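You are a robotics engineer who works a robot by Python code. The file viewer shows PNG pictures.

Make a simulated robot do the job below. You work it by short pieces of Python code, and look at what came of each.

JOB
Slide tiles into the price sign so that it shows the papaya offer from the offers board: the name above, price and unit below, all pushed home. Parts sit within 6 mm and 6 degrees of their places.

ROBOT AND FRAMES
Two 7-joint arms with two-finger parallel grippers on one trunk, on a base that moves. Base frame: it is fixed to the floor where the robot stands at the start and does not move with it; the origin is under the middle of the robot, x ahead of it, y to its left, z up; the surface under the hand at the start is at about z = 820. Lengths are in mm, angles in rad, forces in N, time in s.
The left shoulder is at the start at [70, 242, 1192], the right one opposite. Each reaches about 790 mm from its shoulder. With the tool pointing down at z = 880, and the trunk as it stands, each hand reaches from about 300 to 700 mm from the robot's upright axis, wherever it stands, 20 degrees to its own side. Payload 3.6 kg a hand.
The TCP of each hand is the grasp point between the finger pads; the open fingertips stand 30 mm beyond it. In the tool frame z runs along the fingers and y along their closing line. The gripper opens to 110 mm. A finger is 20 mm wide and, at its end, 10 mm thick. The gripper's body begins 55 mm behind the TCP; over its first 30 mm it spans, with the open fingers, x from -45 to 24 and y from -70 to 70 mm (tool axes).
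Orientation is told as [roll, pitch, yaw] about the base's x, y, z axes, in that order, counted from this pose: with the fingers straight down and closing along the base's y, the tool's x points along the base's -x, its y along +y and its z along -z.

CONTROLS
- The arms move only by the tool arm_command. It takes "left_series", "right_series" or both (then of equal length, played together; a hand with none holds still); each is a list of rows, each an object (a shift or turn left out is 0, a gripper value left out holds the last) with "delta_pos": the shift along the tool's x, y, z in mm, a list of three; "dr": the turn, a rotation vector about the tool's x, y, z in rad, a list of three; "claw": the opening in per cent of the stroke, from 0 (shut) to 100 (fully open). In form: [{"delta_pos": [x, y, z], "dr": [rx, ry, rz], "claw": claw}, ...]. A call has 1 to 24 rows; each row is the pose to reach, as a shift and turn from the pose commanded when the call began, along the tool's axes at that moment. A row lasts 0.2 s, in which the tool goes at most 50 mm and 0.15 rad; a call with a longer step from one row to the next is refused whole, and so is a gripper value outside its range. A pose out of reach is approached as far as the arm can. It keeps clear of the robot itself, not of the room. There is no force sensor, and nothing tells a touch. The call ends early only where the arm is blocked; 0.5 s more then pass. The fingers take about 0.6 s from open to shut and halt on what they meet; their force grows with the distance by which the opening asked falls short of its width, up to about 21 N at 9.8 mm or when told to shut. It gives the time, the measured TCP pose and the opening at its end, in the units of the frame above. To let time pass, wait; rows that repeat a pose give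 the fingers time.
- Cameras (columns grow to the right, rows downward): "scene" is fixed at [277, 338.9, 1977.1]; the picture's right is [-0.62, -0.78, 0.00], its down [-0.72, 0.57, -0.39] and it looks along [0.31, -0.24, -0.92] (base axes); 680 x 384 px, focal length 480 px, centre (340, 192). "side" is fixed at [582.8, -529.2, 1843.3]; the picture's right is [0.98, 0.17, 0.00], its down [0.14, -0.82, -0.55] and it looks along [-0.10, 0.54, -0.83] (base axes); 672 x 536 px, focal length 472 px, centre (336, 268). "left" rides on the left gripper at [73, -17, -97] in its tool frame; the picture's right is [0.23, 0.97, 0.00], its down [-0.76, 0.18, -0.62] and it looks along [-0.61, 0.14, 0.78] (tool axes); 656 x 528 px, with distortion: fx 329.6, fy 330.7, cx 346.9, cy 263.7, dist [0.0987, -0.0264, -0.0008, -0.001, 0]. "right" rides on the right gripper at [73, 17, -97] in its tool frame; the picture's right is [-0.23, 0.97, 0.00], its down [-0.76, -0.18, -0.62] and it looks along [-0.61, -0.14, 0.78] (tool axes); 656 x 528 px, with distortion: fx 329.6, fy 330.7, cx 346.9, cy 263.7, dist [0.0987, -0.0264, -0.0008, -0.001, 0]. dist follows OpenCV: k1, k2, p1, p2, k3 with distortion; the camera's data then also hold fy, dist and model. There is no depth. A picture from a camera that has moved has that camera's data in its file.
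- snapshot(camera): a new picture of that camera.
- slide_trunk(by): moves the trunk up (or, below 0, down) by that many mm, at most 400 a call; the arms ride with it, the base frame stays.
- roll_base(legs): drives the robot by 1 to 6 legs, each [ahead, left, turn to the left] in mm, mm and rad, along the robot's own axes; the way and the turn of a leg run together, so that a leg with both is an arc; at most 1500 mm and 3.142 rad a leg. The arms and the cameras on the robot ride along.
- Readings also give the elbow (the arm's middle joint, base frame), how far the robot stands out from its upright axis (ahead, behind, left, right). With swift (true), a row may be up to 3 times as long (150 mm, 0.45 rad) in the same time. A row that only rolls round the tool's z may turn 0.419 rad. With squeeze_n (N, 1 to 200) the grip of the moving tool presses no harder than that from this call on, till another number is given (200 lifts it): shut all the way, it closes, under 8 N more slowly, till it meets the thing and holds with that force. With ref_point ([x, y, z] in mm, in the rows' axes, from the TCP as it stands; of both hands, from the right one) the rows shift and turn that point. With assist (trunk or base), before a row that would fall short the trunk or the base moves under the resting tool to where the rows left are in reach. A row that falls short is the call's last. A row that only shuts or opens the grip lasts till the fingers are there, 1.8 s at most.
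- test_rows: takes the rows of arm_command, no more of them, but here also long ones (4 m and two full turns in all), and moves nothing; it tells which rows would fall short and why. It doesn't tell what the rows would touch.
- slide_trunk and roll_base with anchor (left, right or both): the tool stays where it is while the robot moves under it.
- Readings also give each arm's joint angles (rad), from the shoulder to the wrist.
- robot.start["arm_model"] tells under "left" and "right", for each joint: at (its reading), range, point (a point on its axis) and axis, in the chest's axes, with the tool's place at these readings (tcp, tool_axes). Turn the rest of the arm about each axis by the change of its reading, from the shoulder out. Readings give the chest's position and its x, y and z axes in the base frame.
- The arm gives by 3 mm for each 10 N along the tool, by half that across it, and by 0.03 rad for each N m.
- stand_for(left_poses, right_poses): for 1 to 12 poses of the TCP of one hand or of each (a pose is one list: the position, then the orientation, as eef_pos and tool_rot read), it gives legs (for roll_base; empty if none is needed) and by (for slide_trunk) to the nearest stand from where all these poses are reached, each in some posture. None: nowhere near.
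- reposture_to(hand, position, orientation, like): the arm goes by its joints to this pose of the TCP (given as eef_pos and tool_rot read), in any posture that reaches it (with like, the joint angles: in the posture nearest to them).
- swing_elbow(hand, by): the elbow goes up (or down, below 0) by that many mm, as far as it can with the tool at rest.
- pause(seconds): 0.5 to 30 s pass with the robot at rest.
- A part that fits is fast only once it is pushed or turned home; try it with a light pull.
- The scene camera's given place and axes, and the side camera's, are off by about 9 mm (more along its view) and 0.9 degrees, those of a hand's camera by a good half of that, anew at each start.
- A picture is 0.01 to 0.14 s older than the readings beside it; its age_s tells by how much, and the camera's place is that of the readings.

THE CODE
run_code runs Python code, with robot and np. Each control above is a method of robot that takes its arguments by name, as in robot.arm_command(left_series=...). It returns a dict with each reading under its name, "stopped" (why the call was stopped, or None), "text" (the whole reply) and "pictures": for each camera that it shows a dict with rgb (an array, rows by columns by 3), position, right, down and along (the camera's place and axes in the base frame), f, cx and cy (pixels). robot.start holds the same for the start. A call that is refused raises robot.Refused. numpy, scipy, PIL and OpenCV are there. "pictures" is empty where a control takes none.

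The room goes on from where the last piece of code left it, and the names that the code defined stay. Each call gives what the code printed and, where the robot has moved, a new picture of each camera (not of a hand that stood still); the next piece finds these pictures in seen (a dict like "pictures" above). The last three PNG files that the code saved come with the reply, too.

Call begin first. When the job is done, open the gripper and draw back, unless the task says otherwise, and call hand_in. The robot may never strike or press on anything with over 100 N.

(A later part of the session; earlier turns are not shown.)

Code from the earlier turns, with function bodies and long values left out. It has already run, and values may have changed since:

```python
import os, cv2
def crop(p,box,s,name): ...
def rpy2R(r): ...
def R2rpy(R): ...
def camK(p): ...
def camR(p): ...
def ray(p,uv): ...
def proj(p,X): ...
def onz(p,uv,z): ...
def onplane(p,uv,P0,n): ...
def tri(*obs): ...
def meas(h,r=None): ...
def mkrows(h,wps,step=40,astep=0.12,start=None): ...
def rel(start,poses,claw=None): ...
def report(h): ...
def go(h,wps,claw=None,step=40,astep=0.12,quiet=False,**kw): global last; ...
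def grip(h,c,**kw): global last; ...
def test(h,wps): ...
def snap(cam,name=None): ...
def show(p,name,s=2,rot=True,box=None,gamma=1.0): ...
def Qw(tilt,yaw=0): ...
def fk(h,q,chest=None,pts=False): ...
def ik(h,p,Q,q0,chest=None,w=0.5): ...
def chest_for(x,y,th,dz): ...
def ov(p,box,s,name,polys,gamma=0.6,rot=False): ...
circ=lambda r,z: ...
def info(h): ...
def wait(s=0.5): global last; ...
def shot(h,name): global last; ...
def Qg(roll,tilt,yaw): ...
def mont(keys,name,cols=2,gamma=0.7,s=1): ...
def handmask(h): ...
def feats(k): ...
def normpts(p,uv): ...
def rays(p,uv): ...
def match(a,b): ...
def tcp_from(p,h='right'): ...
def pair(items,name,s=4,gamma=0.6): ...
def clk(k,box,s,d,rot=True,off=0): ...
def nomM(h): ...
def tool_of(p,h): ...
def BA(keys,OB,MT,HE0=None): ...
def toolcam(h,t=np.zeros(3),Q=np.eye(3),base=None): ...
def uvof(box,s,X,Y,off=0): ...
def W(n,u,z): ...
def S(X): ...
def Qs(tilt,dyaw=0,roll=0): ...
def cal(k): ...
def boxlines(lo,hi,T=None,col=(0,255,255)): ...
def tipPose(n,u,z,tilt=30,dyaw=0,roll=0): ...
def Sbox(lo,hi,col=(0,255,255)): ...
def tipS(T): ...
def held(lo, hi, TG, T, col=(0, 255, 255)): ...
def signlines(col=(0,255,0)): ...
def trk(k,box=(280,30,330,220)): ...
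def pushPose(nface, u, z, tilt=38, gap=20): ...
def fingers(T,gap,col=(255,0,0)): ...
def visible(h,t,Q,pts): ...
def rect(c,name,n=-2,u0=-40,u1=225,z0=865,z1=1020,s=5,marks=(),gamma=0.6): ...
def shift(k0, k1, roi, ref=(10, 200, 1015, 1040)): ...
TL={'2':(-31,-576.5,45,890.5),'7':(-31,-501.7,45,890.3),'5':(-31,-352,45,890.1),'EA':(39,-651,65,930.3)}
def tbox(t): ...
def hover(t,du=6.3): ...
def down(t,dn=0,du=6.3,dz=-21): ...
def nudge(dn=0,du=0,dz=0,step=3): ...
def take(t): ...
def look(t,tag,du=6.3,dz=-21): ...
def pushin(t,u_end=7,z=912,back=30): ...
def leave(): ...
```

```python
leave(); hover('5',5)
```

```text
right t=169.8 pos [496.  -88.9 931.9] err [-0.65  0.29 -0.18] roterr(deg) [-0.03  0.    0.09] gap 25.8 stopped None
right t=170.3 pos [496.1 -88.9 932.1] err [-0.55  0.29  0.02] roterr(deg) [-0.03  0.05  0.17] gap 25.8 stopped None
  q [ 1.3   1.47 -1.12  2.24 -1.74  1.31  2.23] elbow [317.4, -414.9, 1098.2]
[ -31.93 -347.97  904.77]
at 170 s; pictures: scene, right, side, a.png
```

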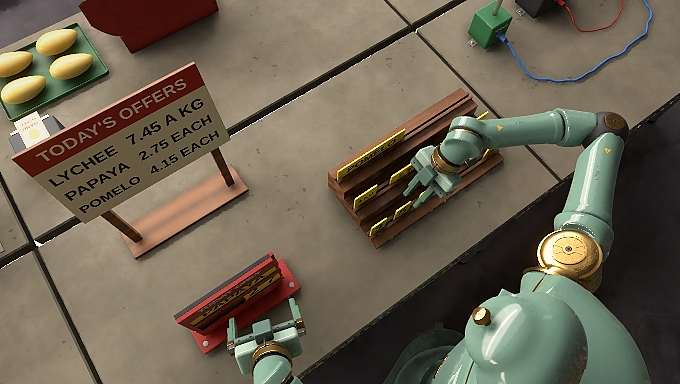

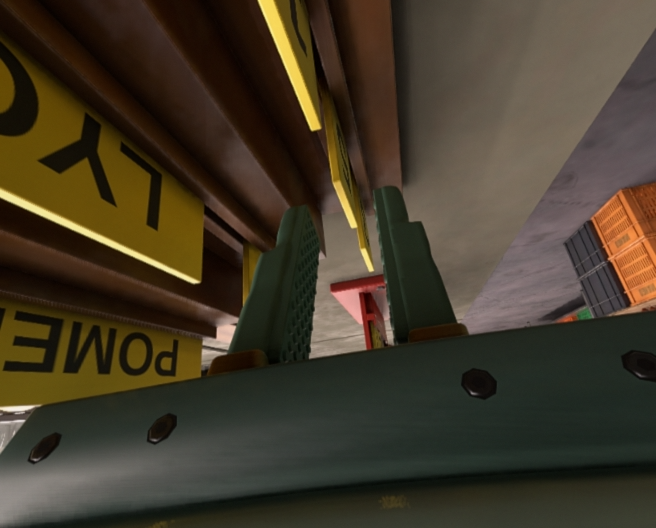

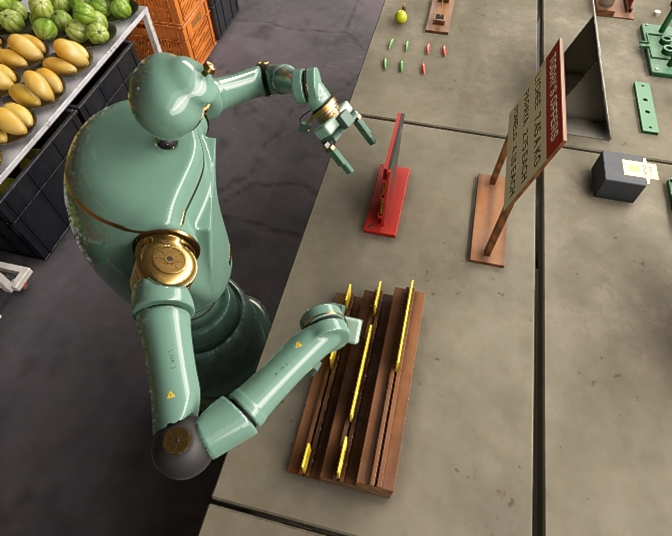

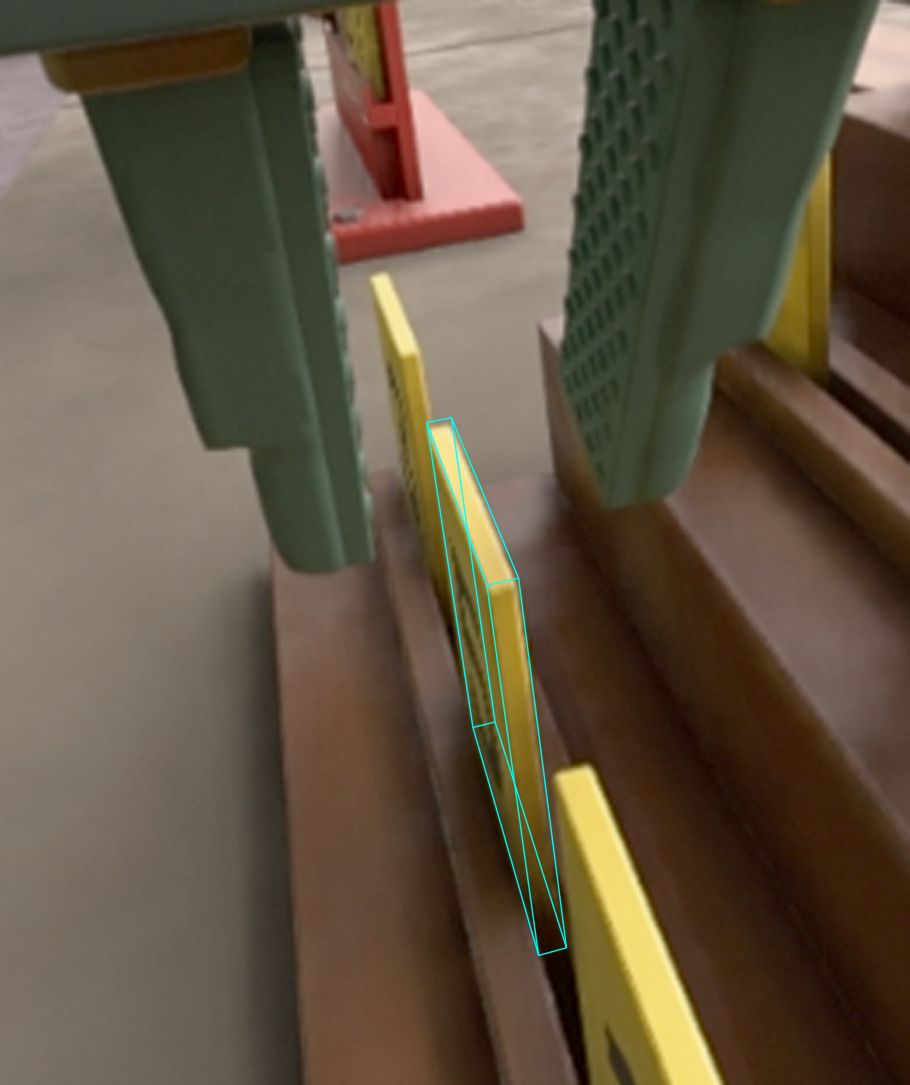

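```python
down('5',0.4,5.3,-21); os.replace('a.png','c.png'); take('5'); look('5','p',5)
```

```text
right t=171.4 pos [497.1 -89.6 895.7] err [ 0.03 -0.69  0.62] roterr(deg) [0.09 0.09 0.03] gap 25.8 stopped None
right t=171.9 pos [497.2 -89.6 895.9] err [ 0.13 -0.69  0.82] roterr(deg) [-0.2   0.06  0.06] gap 25.8 stopped None
[ -31.43 -347.62  869.87]
right t=172.4 pos [495.9 -89.  895.2] err [-1.17 -0.09  0.12] roterr(deg) [-0.09  0.01 -0.03] gap 10.0 stopped None
right t=173.0 pos [496.3 -90.1 896.6] err [-0.77 -1.19  1.52] roterr(deg) [-0.03  0.    0.03] gap 3.1 stopped None
right t=175.8 pos [496.9 -89.4 964.9] err [-0.17 -0.49  1.82] roterr(deg) [-0.09  0.05  0.06] gap 3.1 stopped None
right t=180.1 pos [544.2 207.3 944.3] err [ 0.3   0.35 -1.28] roterr(deg) [-0.09  0.05  0.06] gap 3.1 stopped None
right t=181.1 pos [544.4 207.  944.4] err [ 0.5   0.05 -1.18] roterr(deg) [-0.09  0.05  0.06] gap 3.1 stopped None
  q [ 1.54  0.46 -1.27  1.72 -2.18  1.5   2.67] elbow [487.5, -167.8, 1052.8]
tip [ -1.05 -49.14 917.51]
at 181 s; pictures: scene, right, side, c.png, a.png, b.png
```

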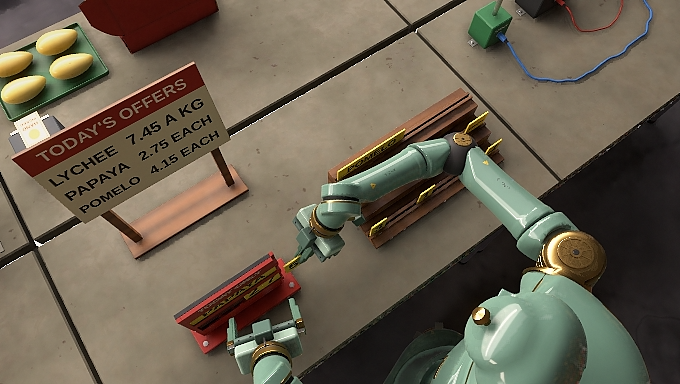

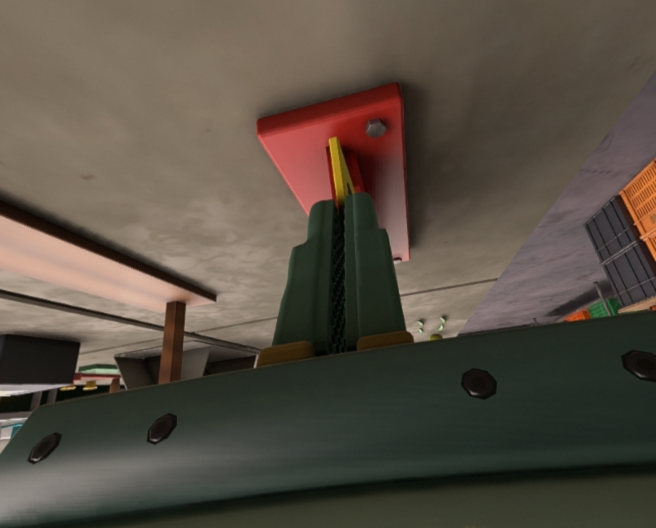

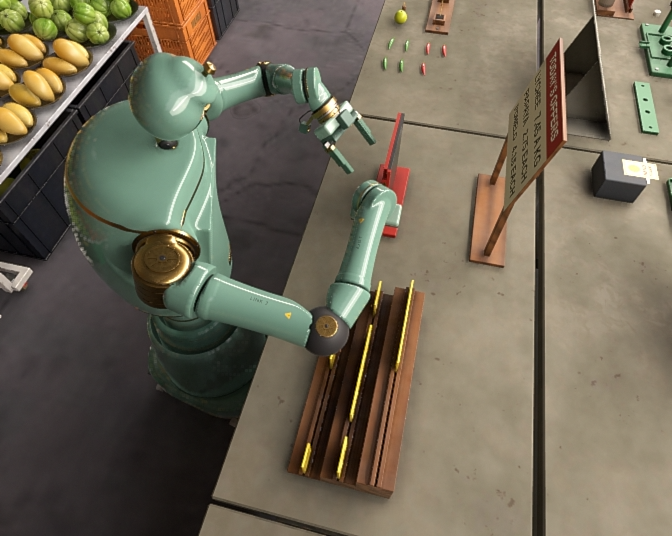

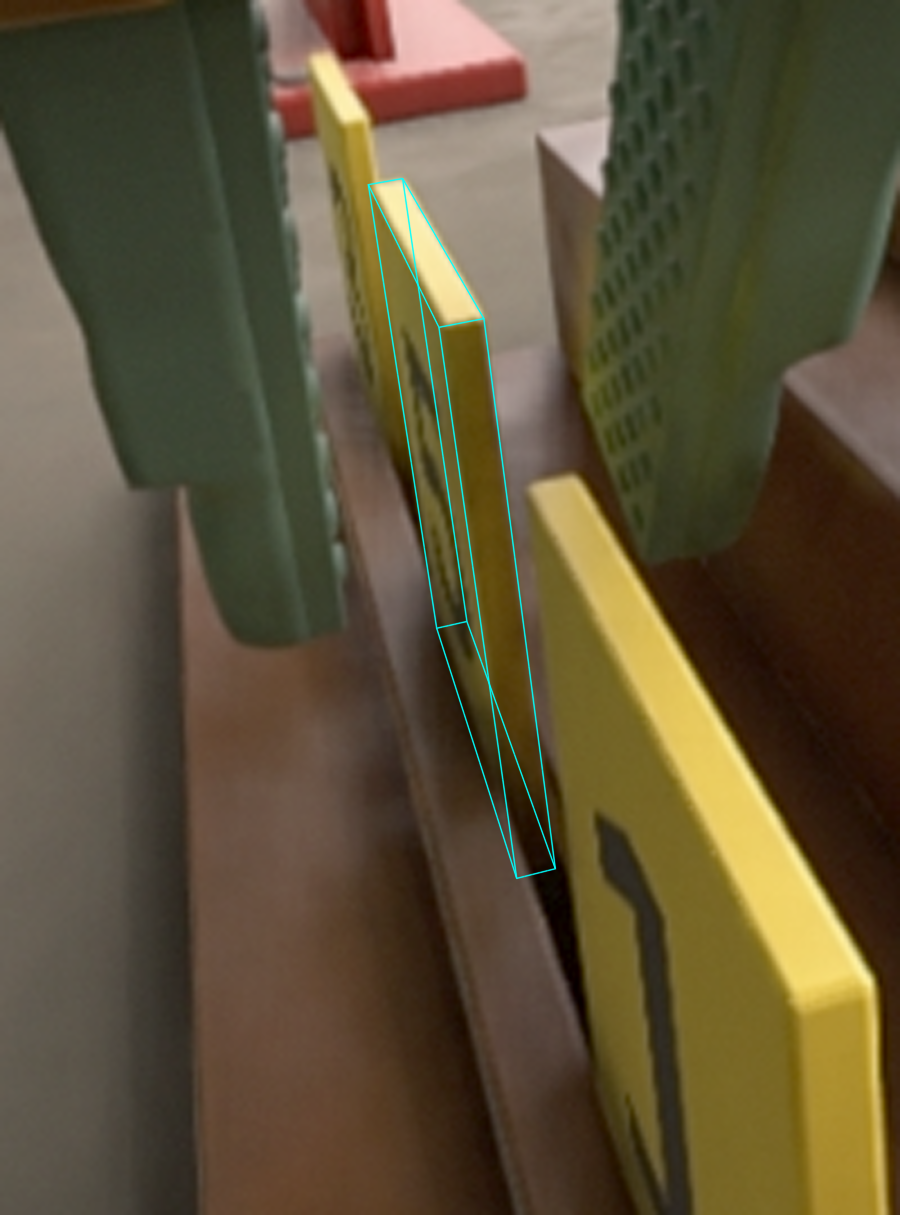

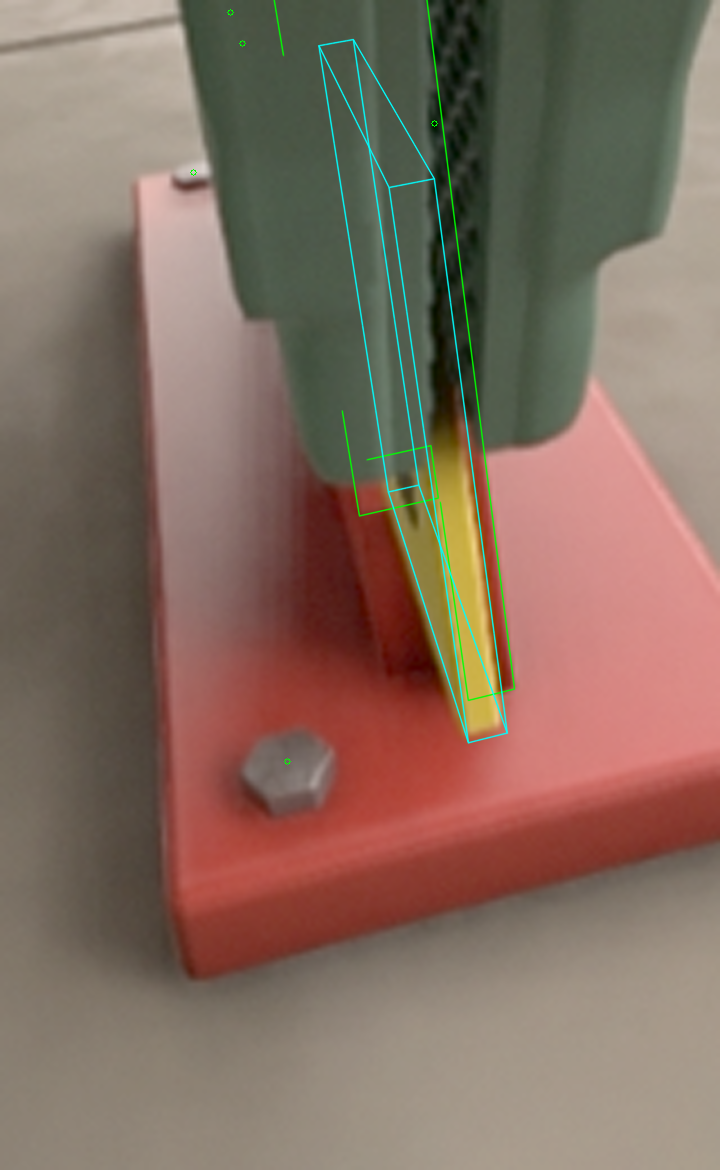

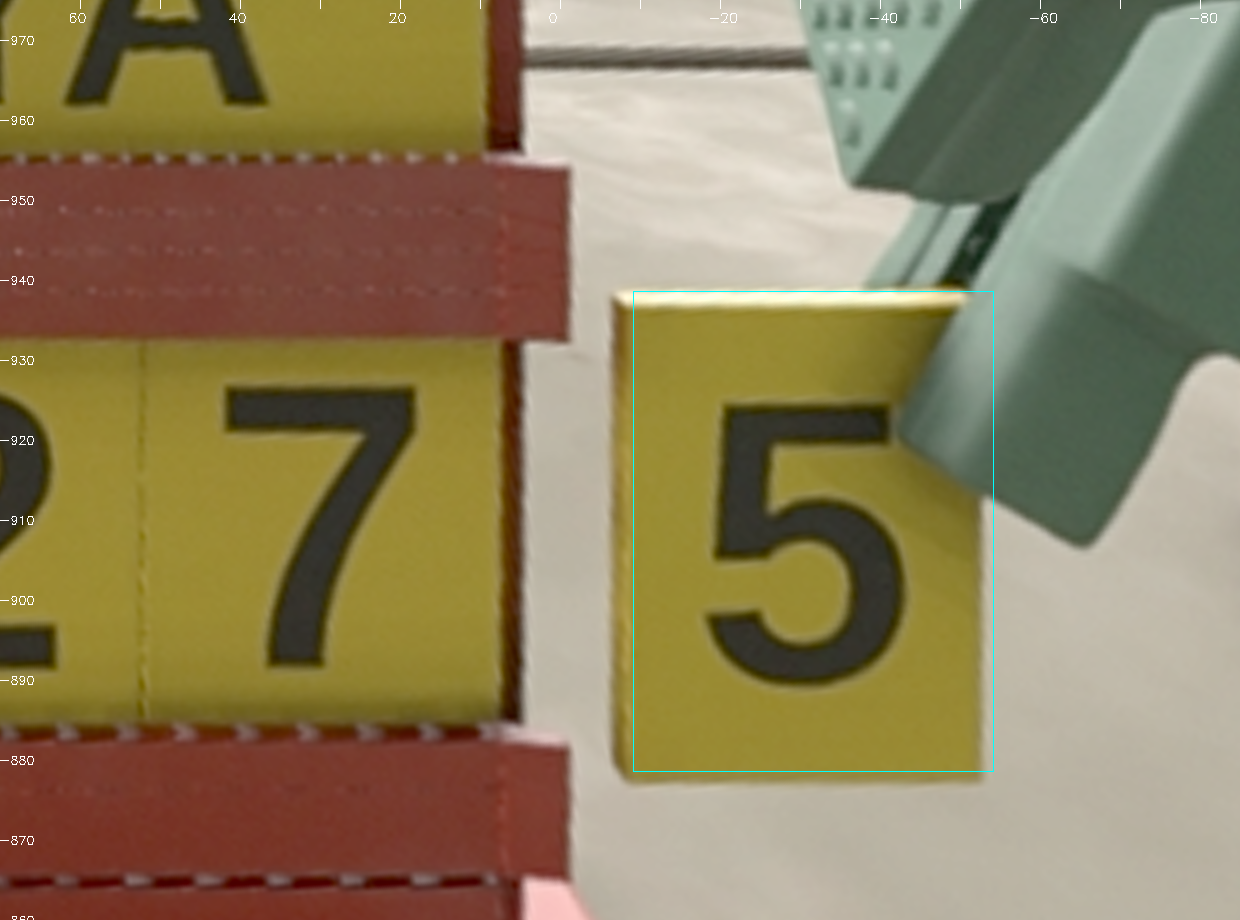

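```python
nudge(1.0,3,2.4); wait(); report('right'); look('5','p2',5)
```

```text
right t=182.2 pos [545.1 209.6 946.9] err [ 0.04 -0.29 -1.08] roterr(deg) [-0.09  0.05  0.06] gap 3.1 stopped None
tip [  0.57 -46.09 921.07]
at 182 s; pictures: scene, right, side, a.png, b.png
```

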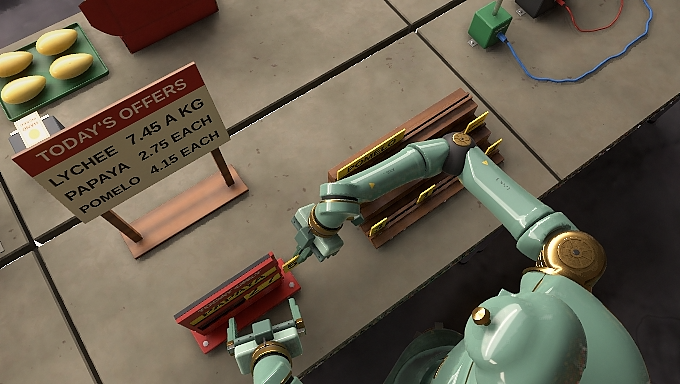

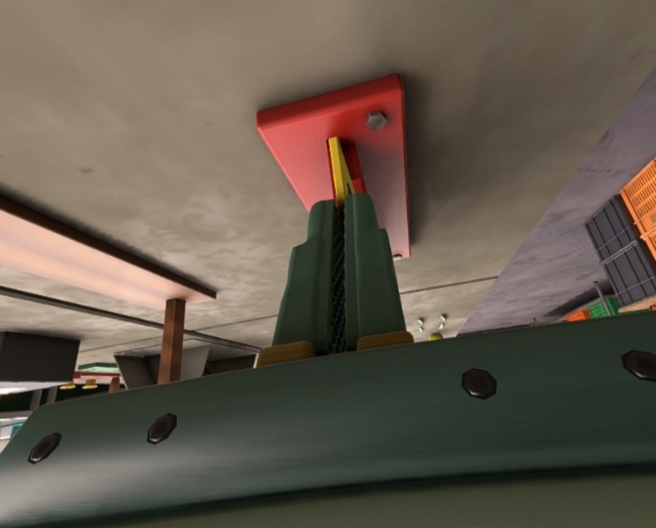

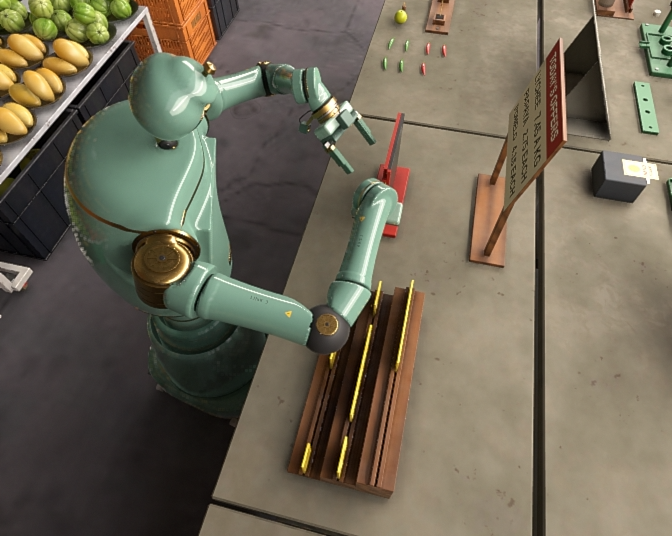

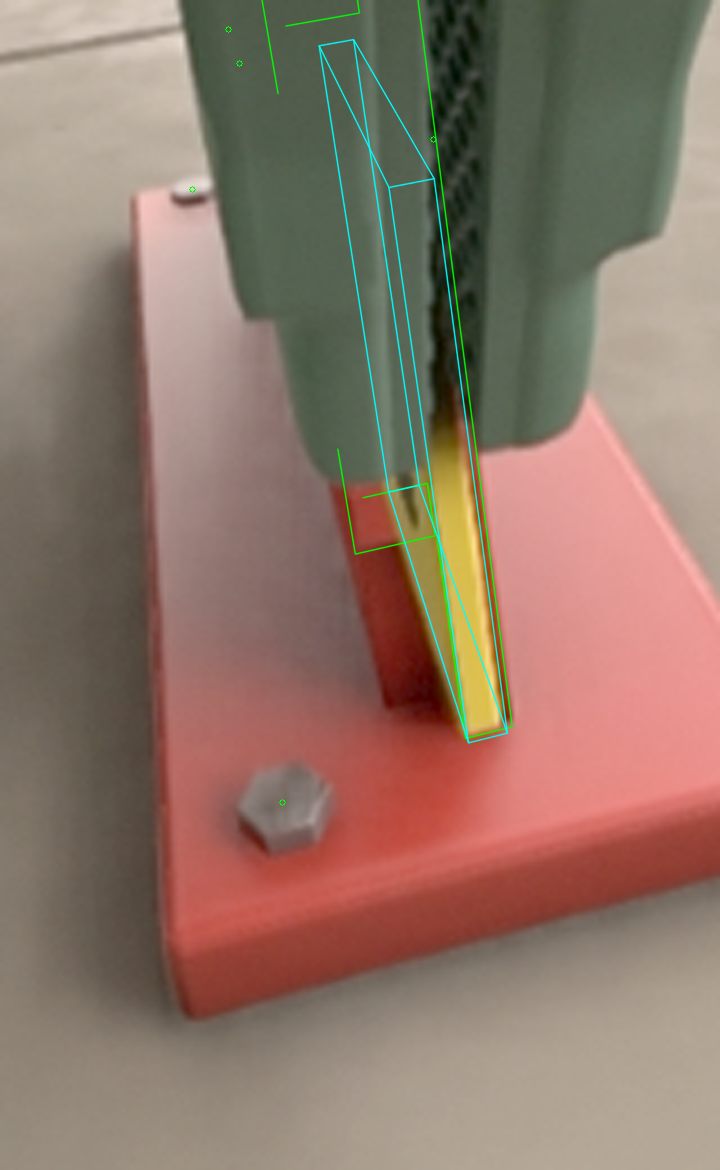

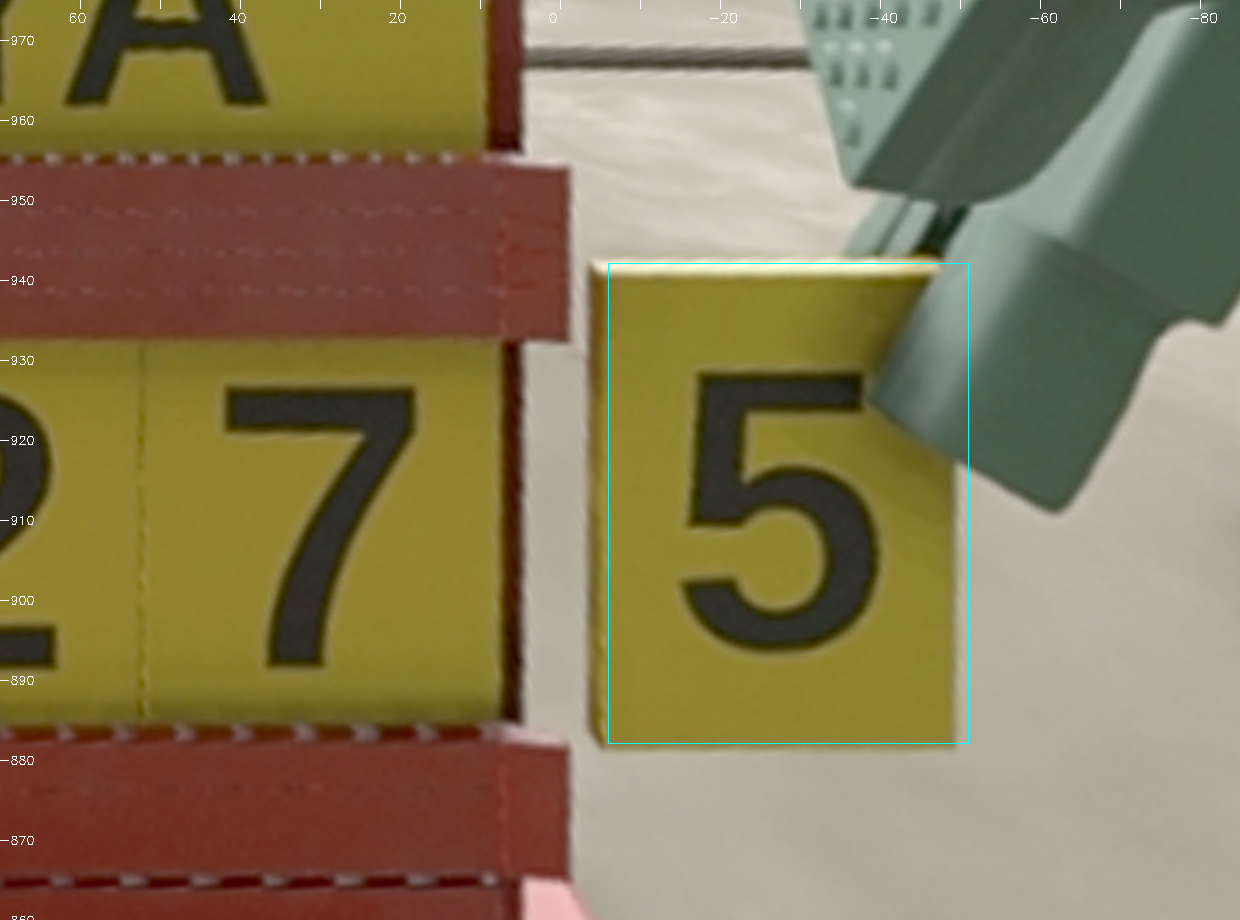

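```python
nudge(0,1,-0.9); nudge(0,34.3,0,step=3); wait(); report('right'); look('5','i',5)
```

```text
right t=186.0 pos [547.7 245.6 946.4] err [ 0.68  0.46 -0.68] roterr(deg) [-0.2   0.06  0.06] gap 3.1 stopped None
tip [  0.84 -10.65 920.36]
at 186 s; pictures: scene, right, side, a.png, b.png
```

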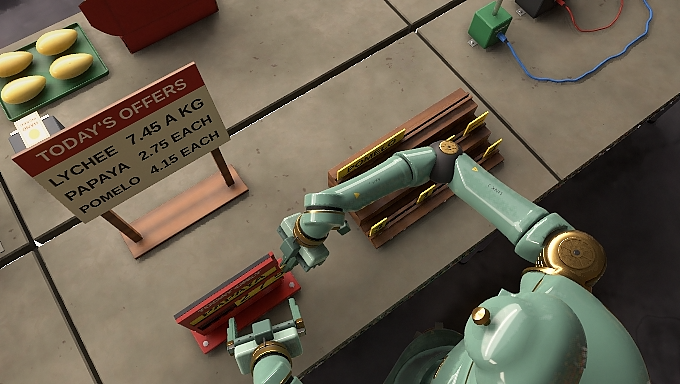

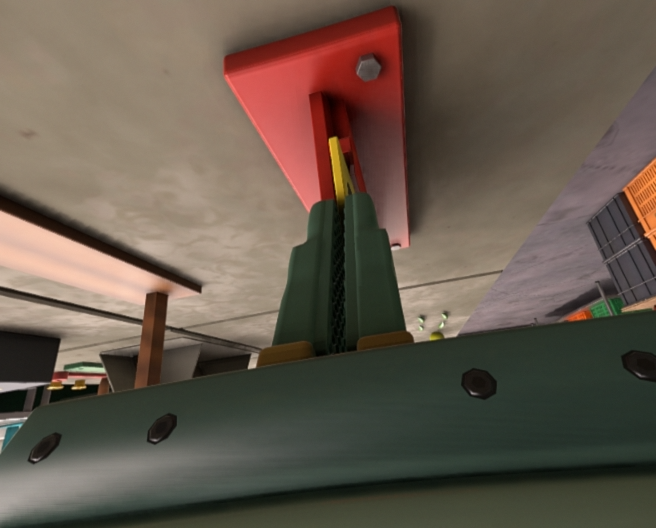

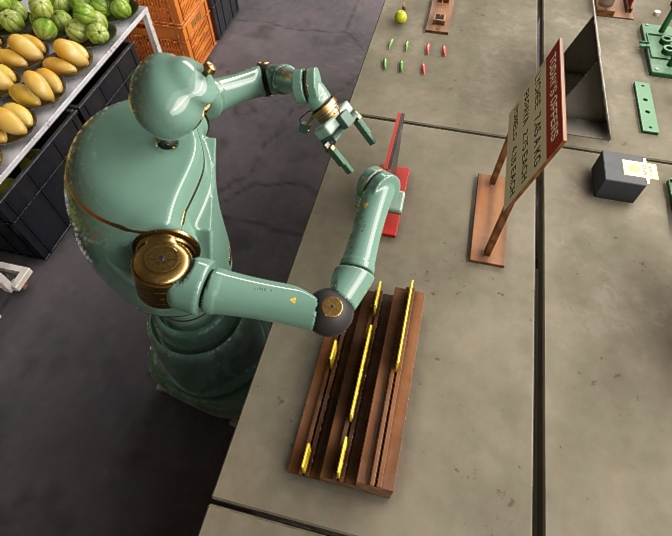

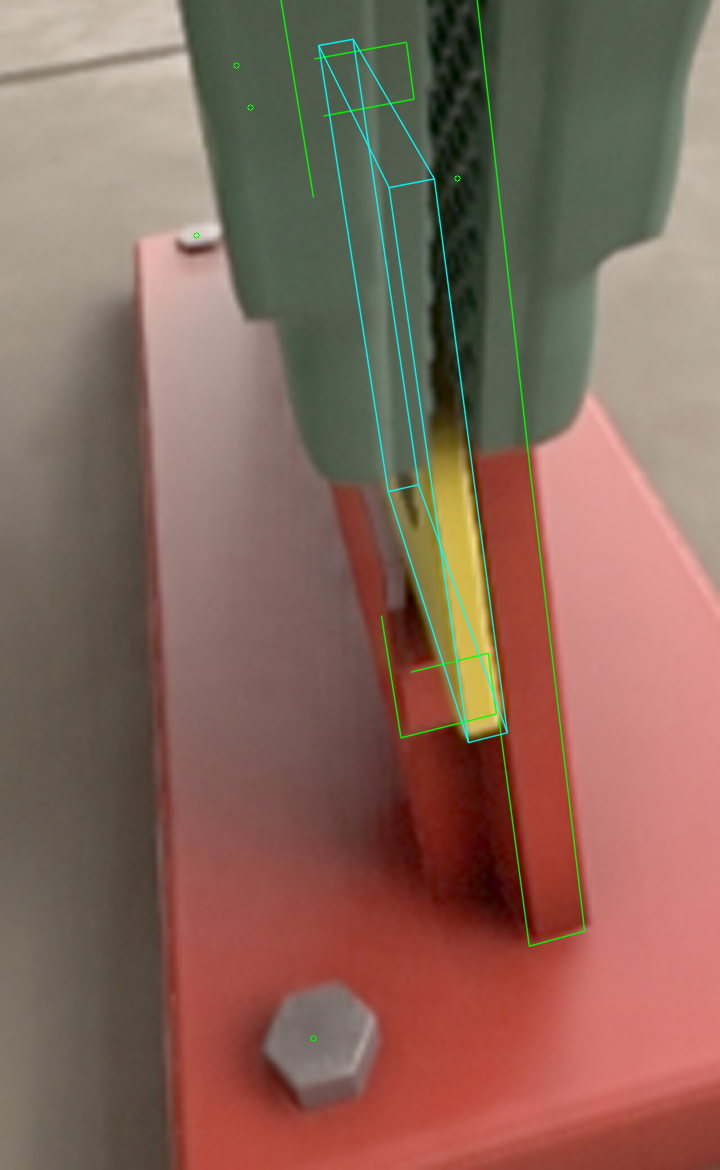

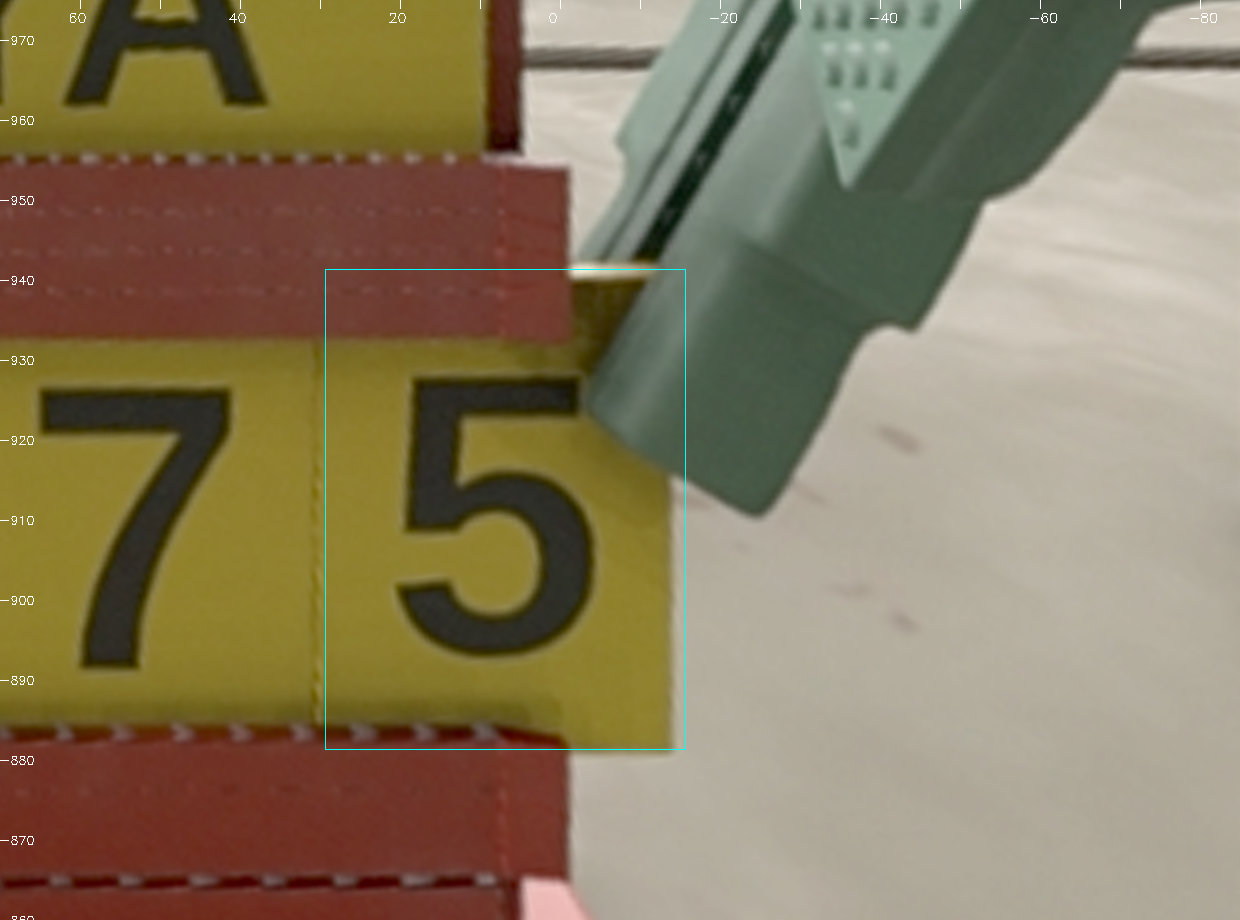

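```python
grip('right',7); grip('right',18.2); wait(); pushin('5')
leave()
n,u,w,z=TL['EA']
go('right',[tipPose(0,-70,1010),tipPose(n,-200,1020),tipPose(n,u+8,1020),tipPose(n,u+8,z+16)],claw=22,step=30); wait(); report('right'); info('right')
shot('right','RhEA');c=cal('RhEA');print(tipS(c['tool']))
ov(c,(220,40,480,350),3.5,'a.png',Sbox(*tbox('EA')),0.7,True)
```

```text
right t=186.6 pos [547.4 244.9 946.8] err [ 0.38 -0.24 -0.28] roterr(deg) [-0.2   0.06  0.06] gap 8.0 stopped None
right t=187.5 pos [547.1 245.3 946.5] err [ 0.08  0.16 -0.58] roterr(deg) [-0.2   0.06  0.06] gap 19.9 stopped None
right t=195.1 pos [558.  250.1 928.1] err [-0.13 -0.48 -1.38] roterr(deg) [-0.36 -0.07  0.13] gap 19.9 stopped None
  q [ 1.46  0.38 -1.23  1.6  -2.18  1.33  2.66] elbow [480.4, -143.6, 1026.2]
tip [ 11.68  -2.33 904.69]
right t=203.6 pos [ 549.  -389.1  970.9] err [-1.18 -0.5  -1.38] roterr(deg) [-0.03  0.   -0.31] gap 24.0 stopped None
right t=204.1 pos [ 549.  -389.   970.8] err [-1.18 -0.4  -1.48] roterr(deg) [-0.03  0.   -0.31] gap 24.0 stopped None
  q [ 1.4   1.7  -1.18  1.35 -1.62  1.93  0.95] elbow [258.4, -437.3, 1129.9]
[  37.66 -643.81  944.51]
at 204 s; pictures: scene, right, side, b.png, a.png
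```

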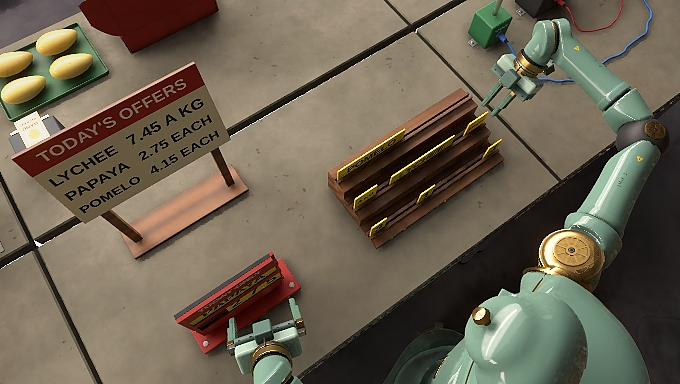

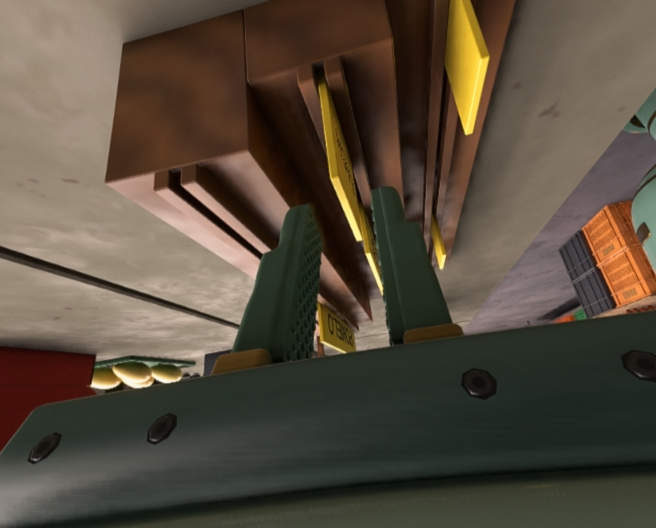

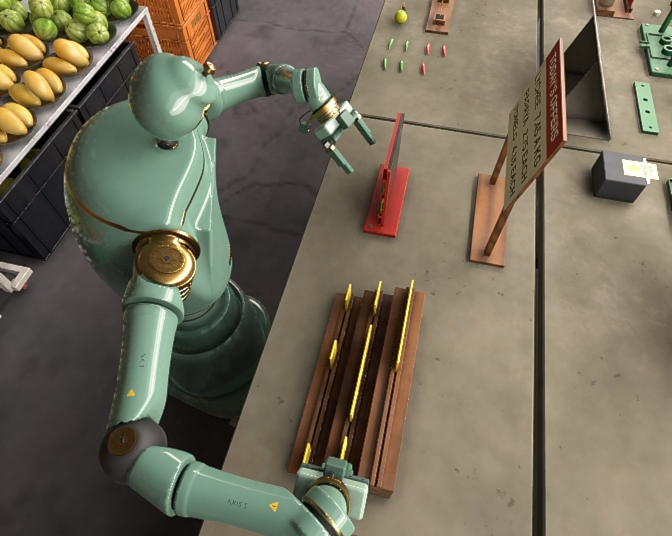

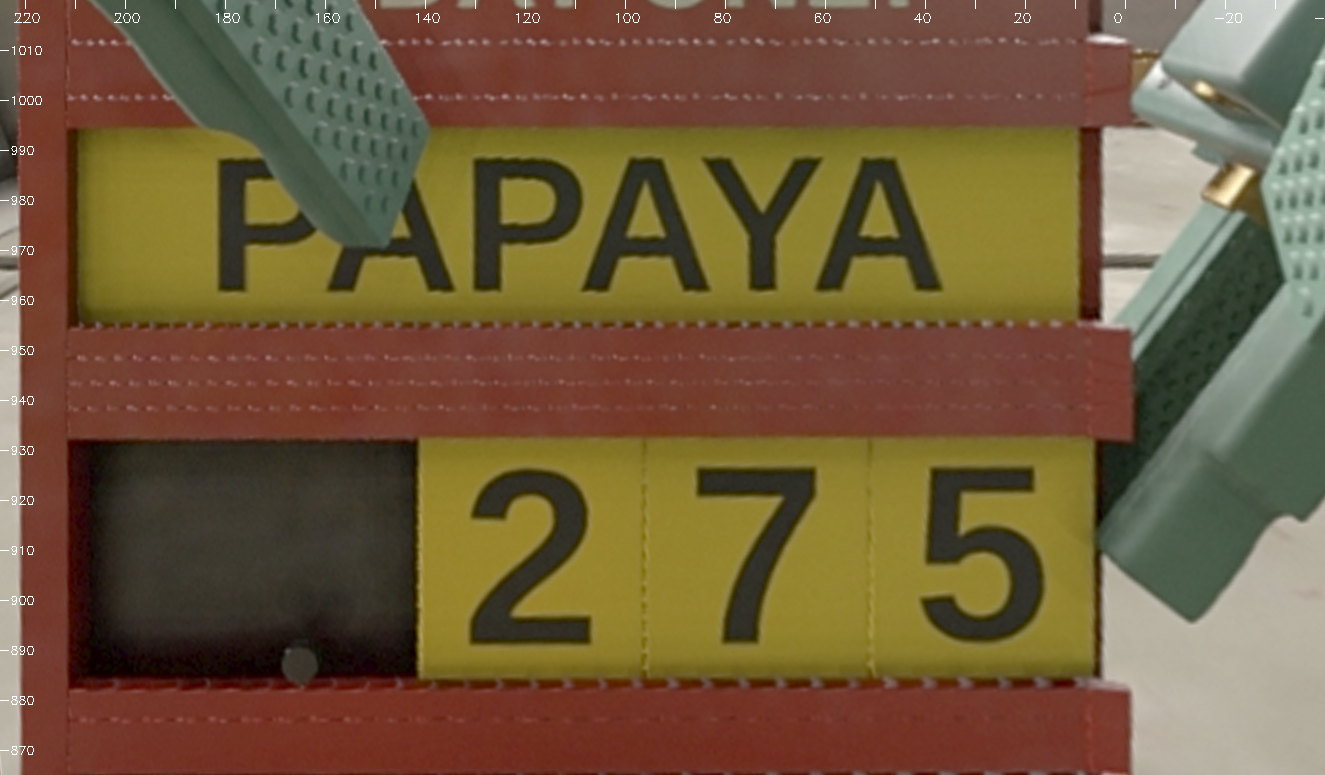

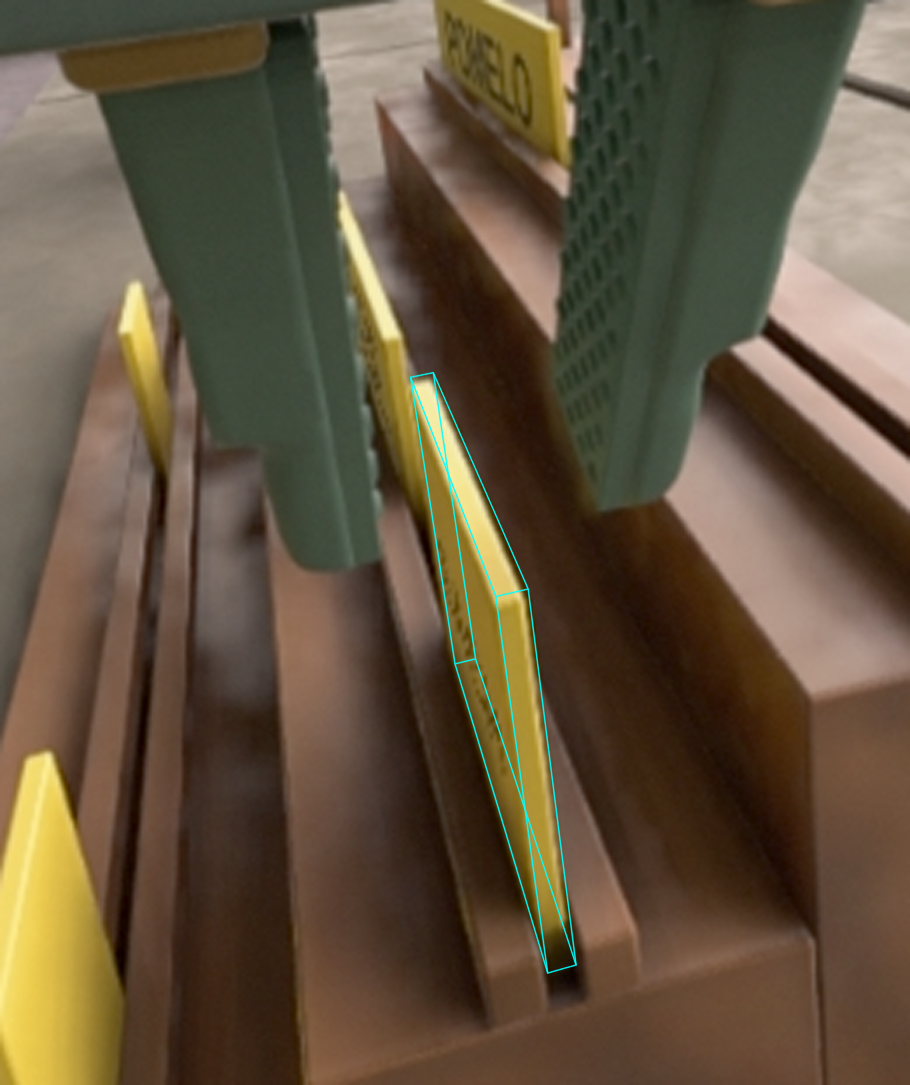

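```python
down('EA',0.7,7.5,-21); os.replace('a.png','c.png'); take('EA'); look('EA','p',7)
```

```text
right t=205.4 pos [ 550.9 -388.   934.8] err [ 0.05  1.14 -0.48] roterr(deg) [ 0.08  0.04 -0.17] gap 24.0 stopped None
right t=205.9 pos [ 550.9 -388.1  934.8] err [ 0.05  1.04 -0.48] roterr(deg) [-0.09  0.05 -0.17] gap 24.0 stopped None
[  40.22 -643.19  908.83]
right t=206.6 pos [ 550.4 -388.4  934.8] err [-0.45  0.74 -0.48] roterr(deg) [-0.03  0.05 -0.23] gap 9.8 stopped None
right t=207.2 pos [ 550.7 -388.3  934.6] err [-0.15  0.84 -0.68] roterr(deg) [-0.03  0.15 -0.17] gap 3.1 stopped None
right t=210.0 pos [ 551.2 -389.9 1005.2] err [ 0.35 -0.76  1.92] roterr(deg) [ 0.02 -0.05 -0.17] gap 3.1 stopped None
right t=216.8 pos [543.3 186.8 944.8] err [ 0.51 -0.19 -0.78] roterr(deg) [ 0.03  0.05 -0.11] gap 3.1 stopped None
right t=217.8 pos [543.3 186.9 945.2] err [ 0.51 -0.09 -0.38] roterr(deg) [ 0.03  0.05 -0.11] gap 3.1 stopped None
  q [ 1.53  0.52 -1.25  1.78 -2.18  1.52  2.67] elbow [482.7, -185.1, 1048.1]
tip [ -0.43 -69.71 919.04]
at 218 s; pictures: scene, right, side, c.png, a.png, b.png
```

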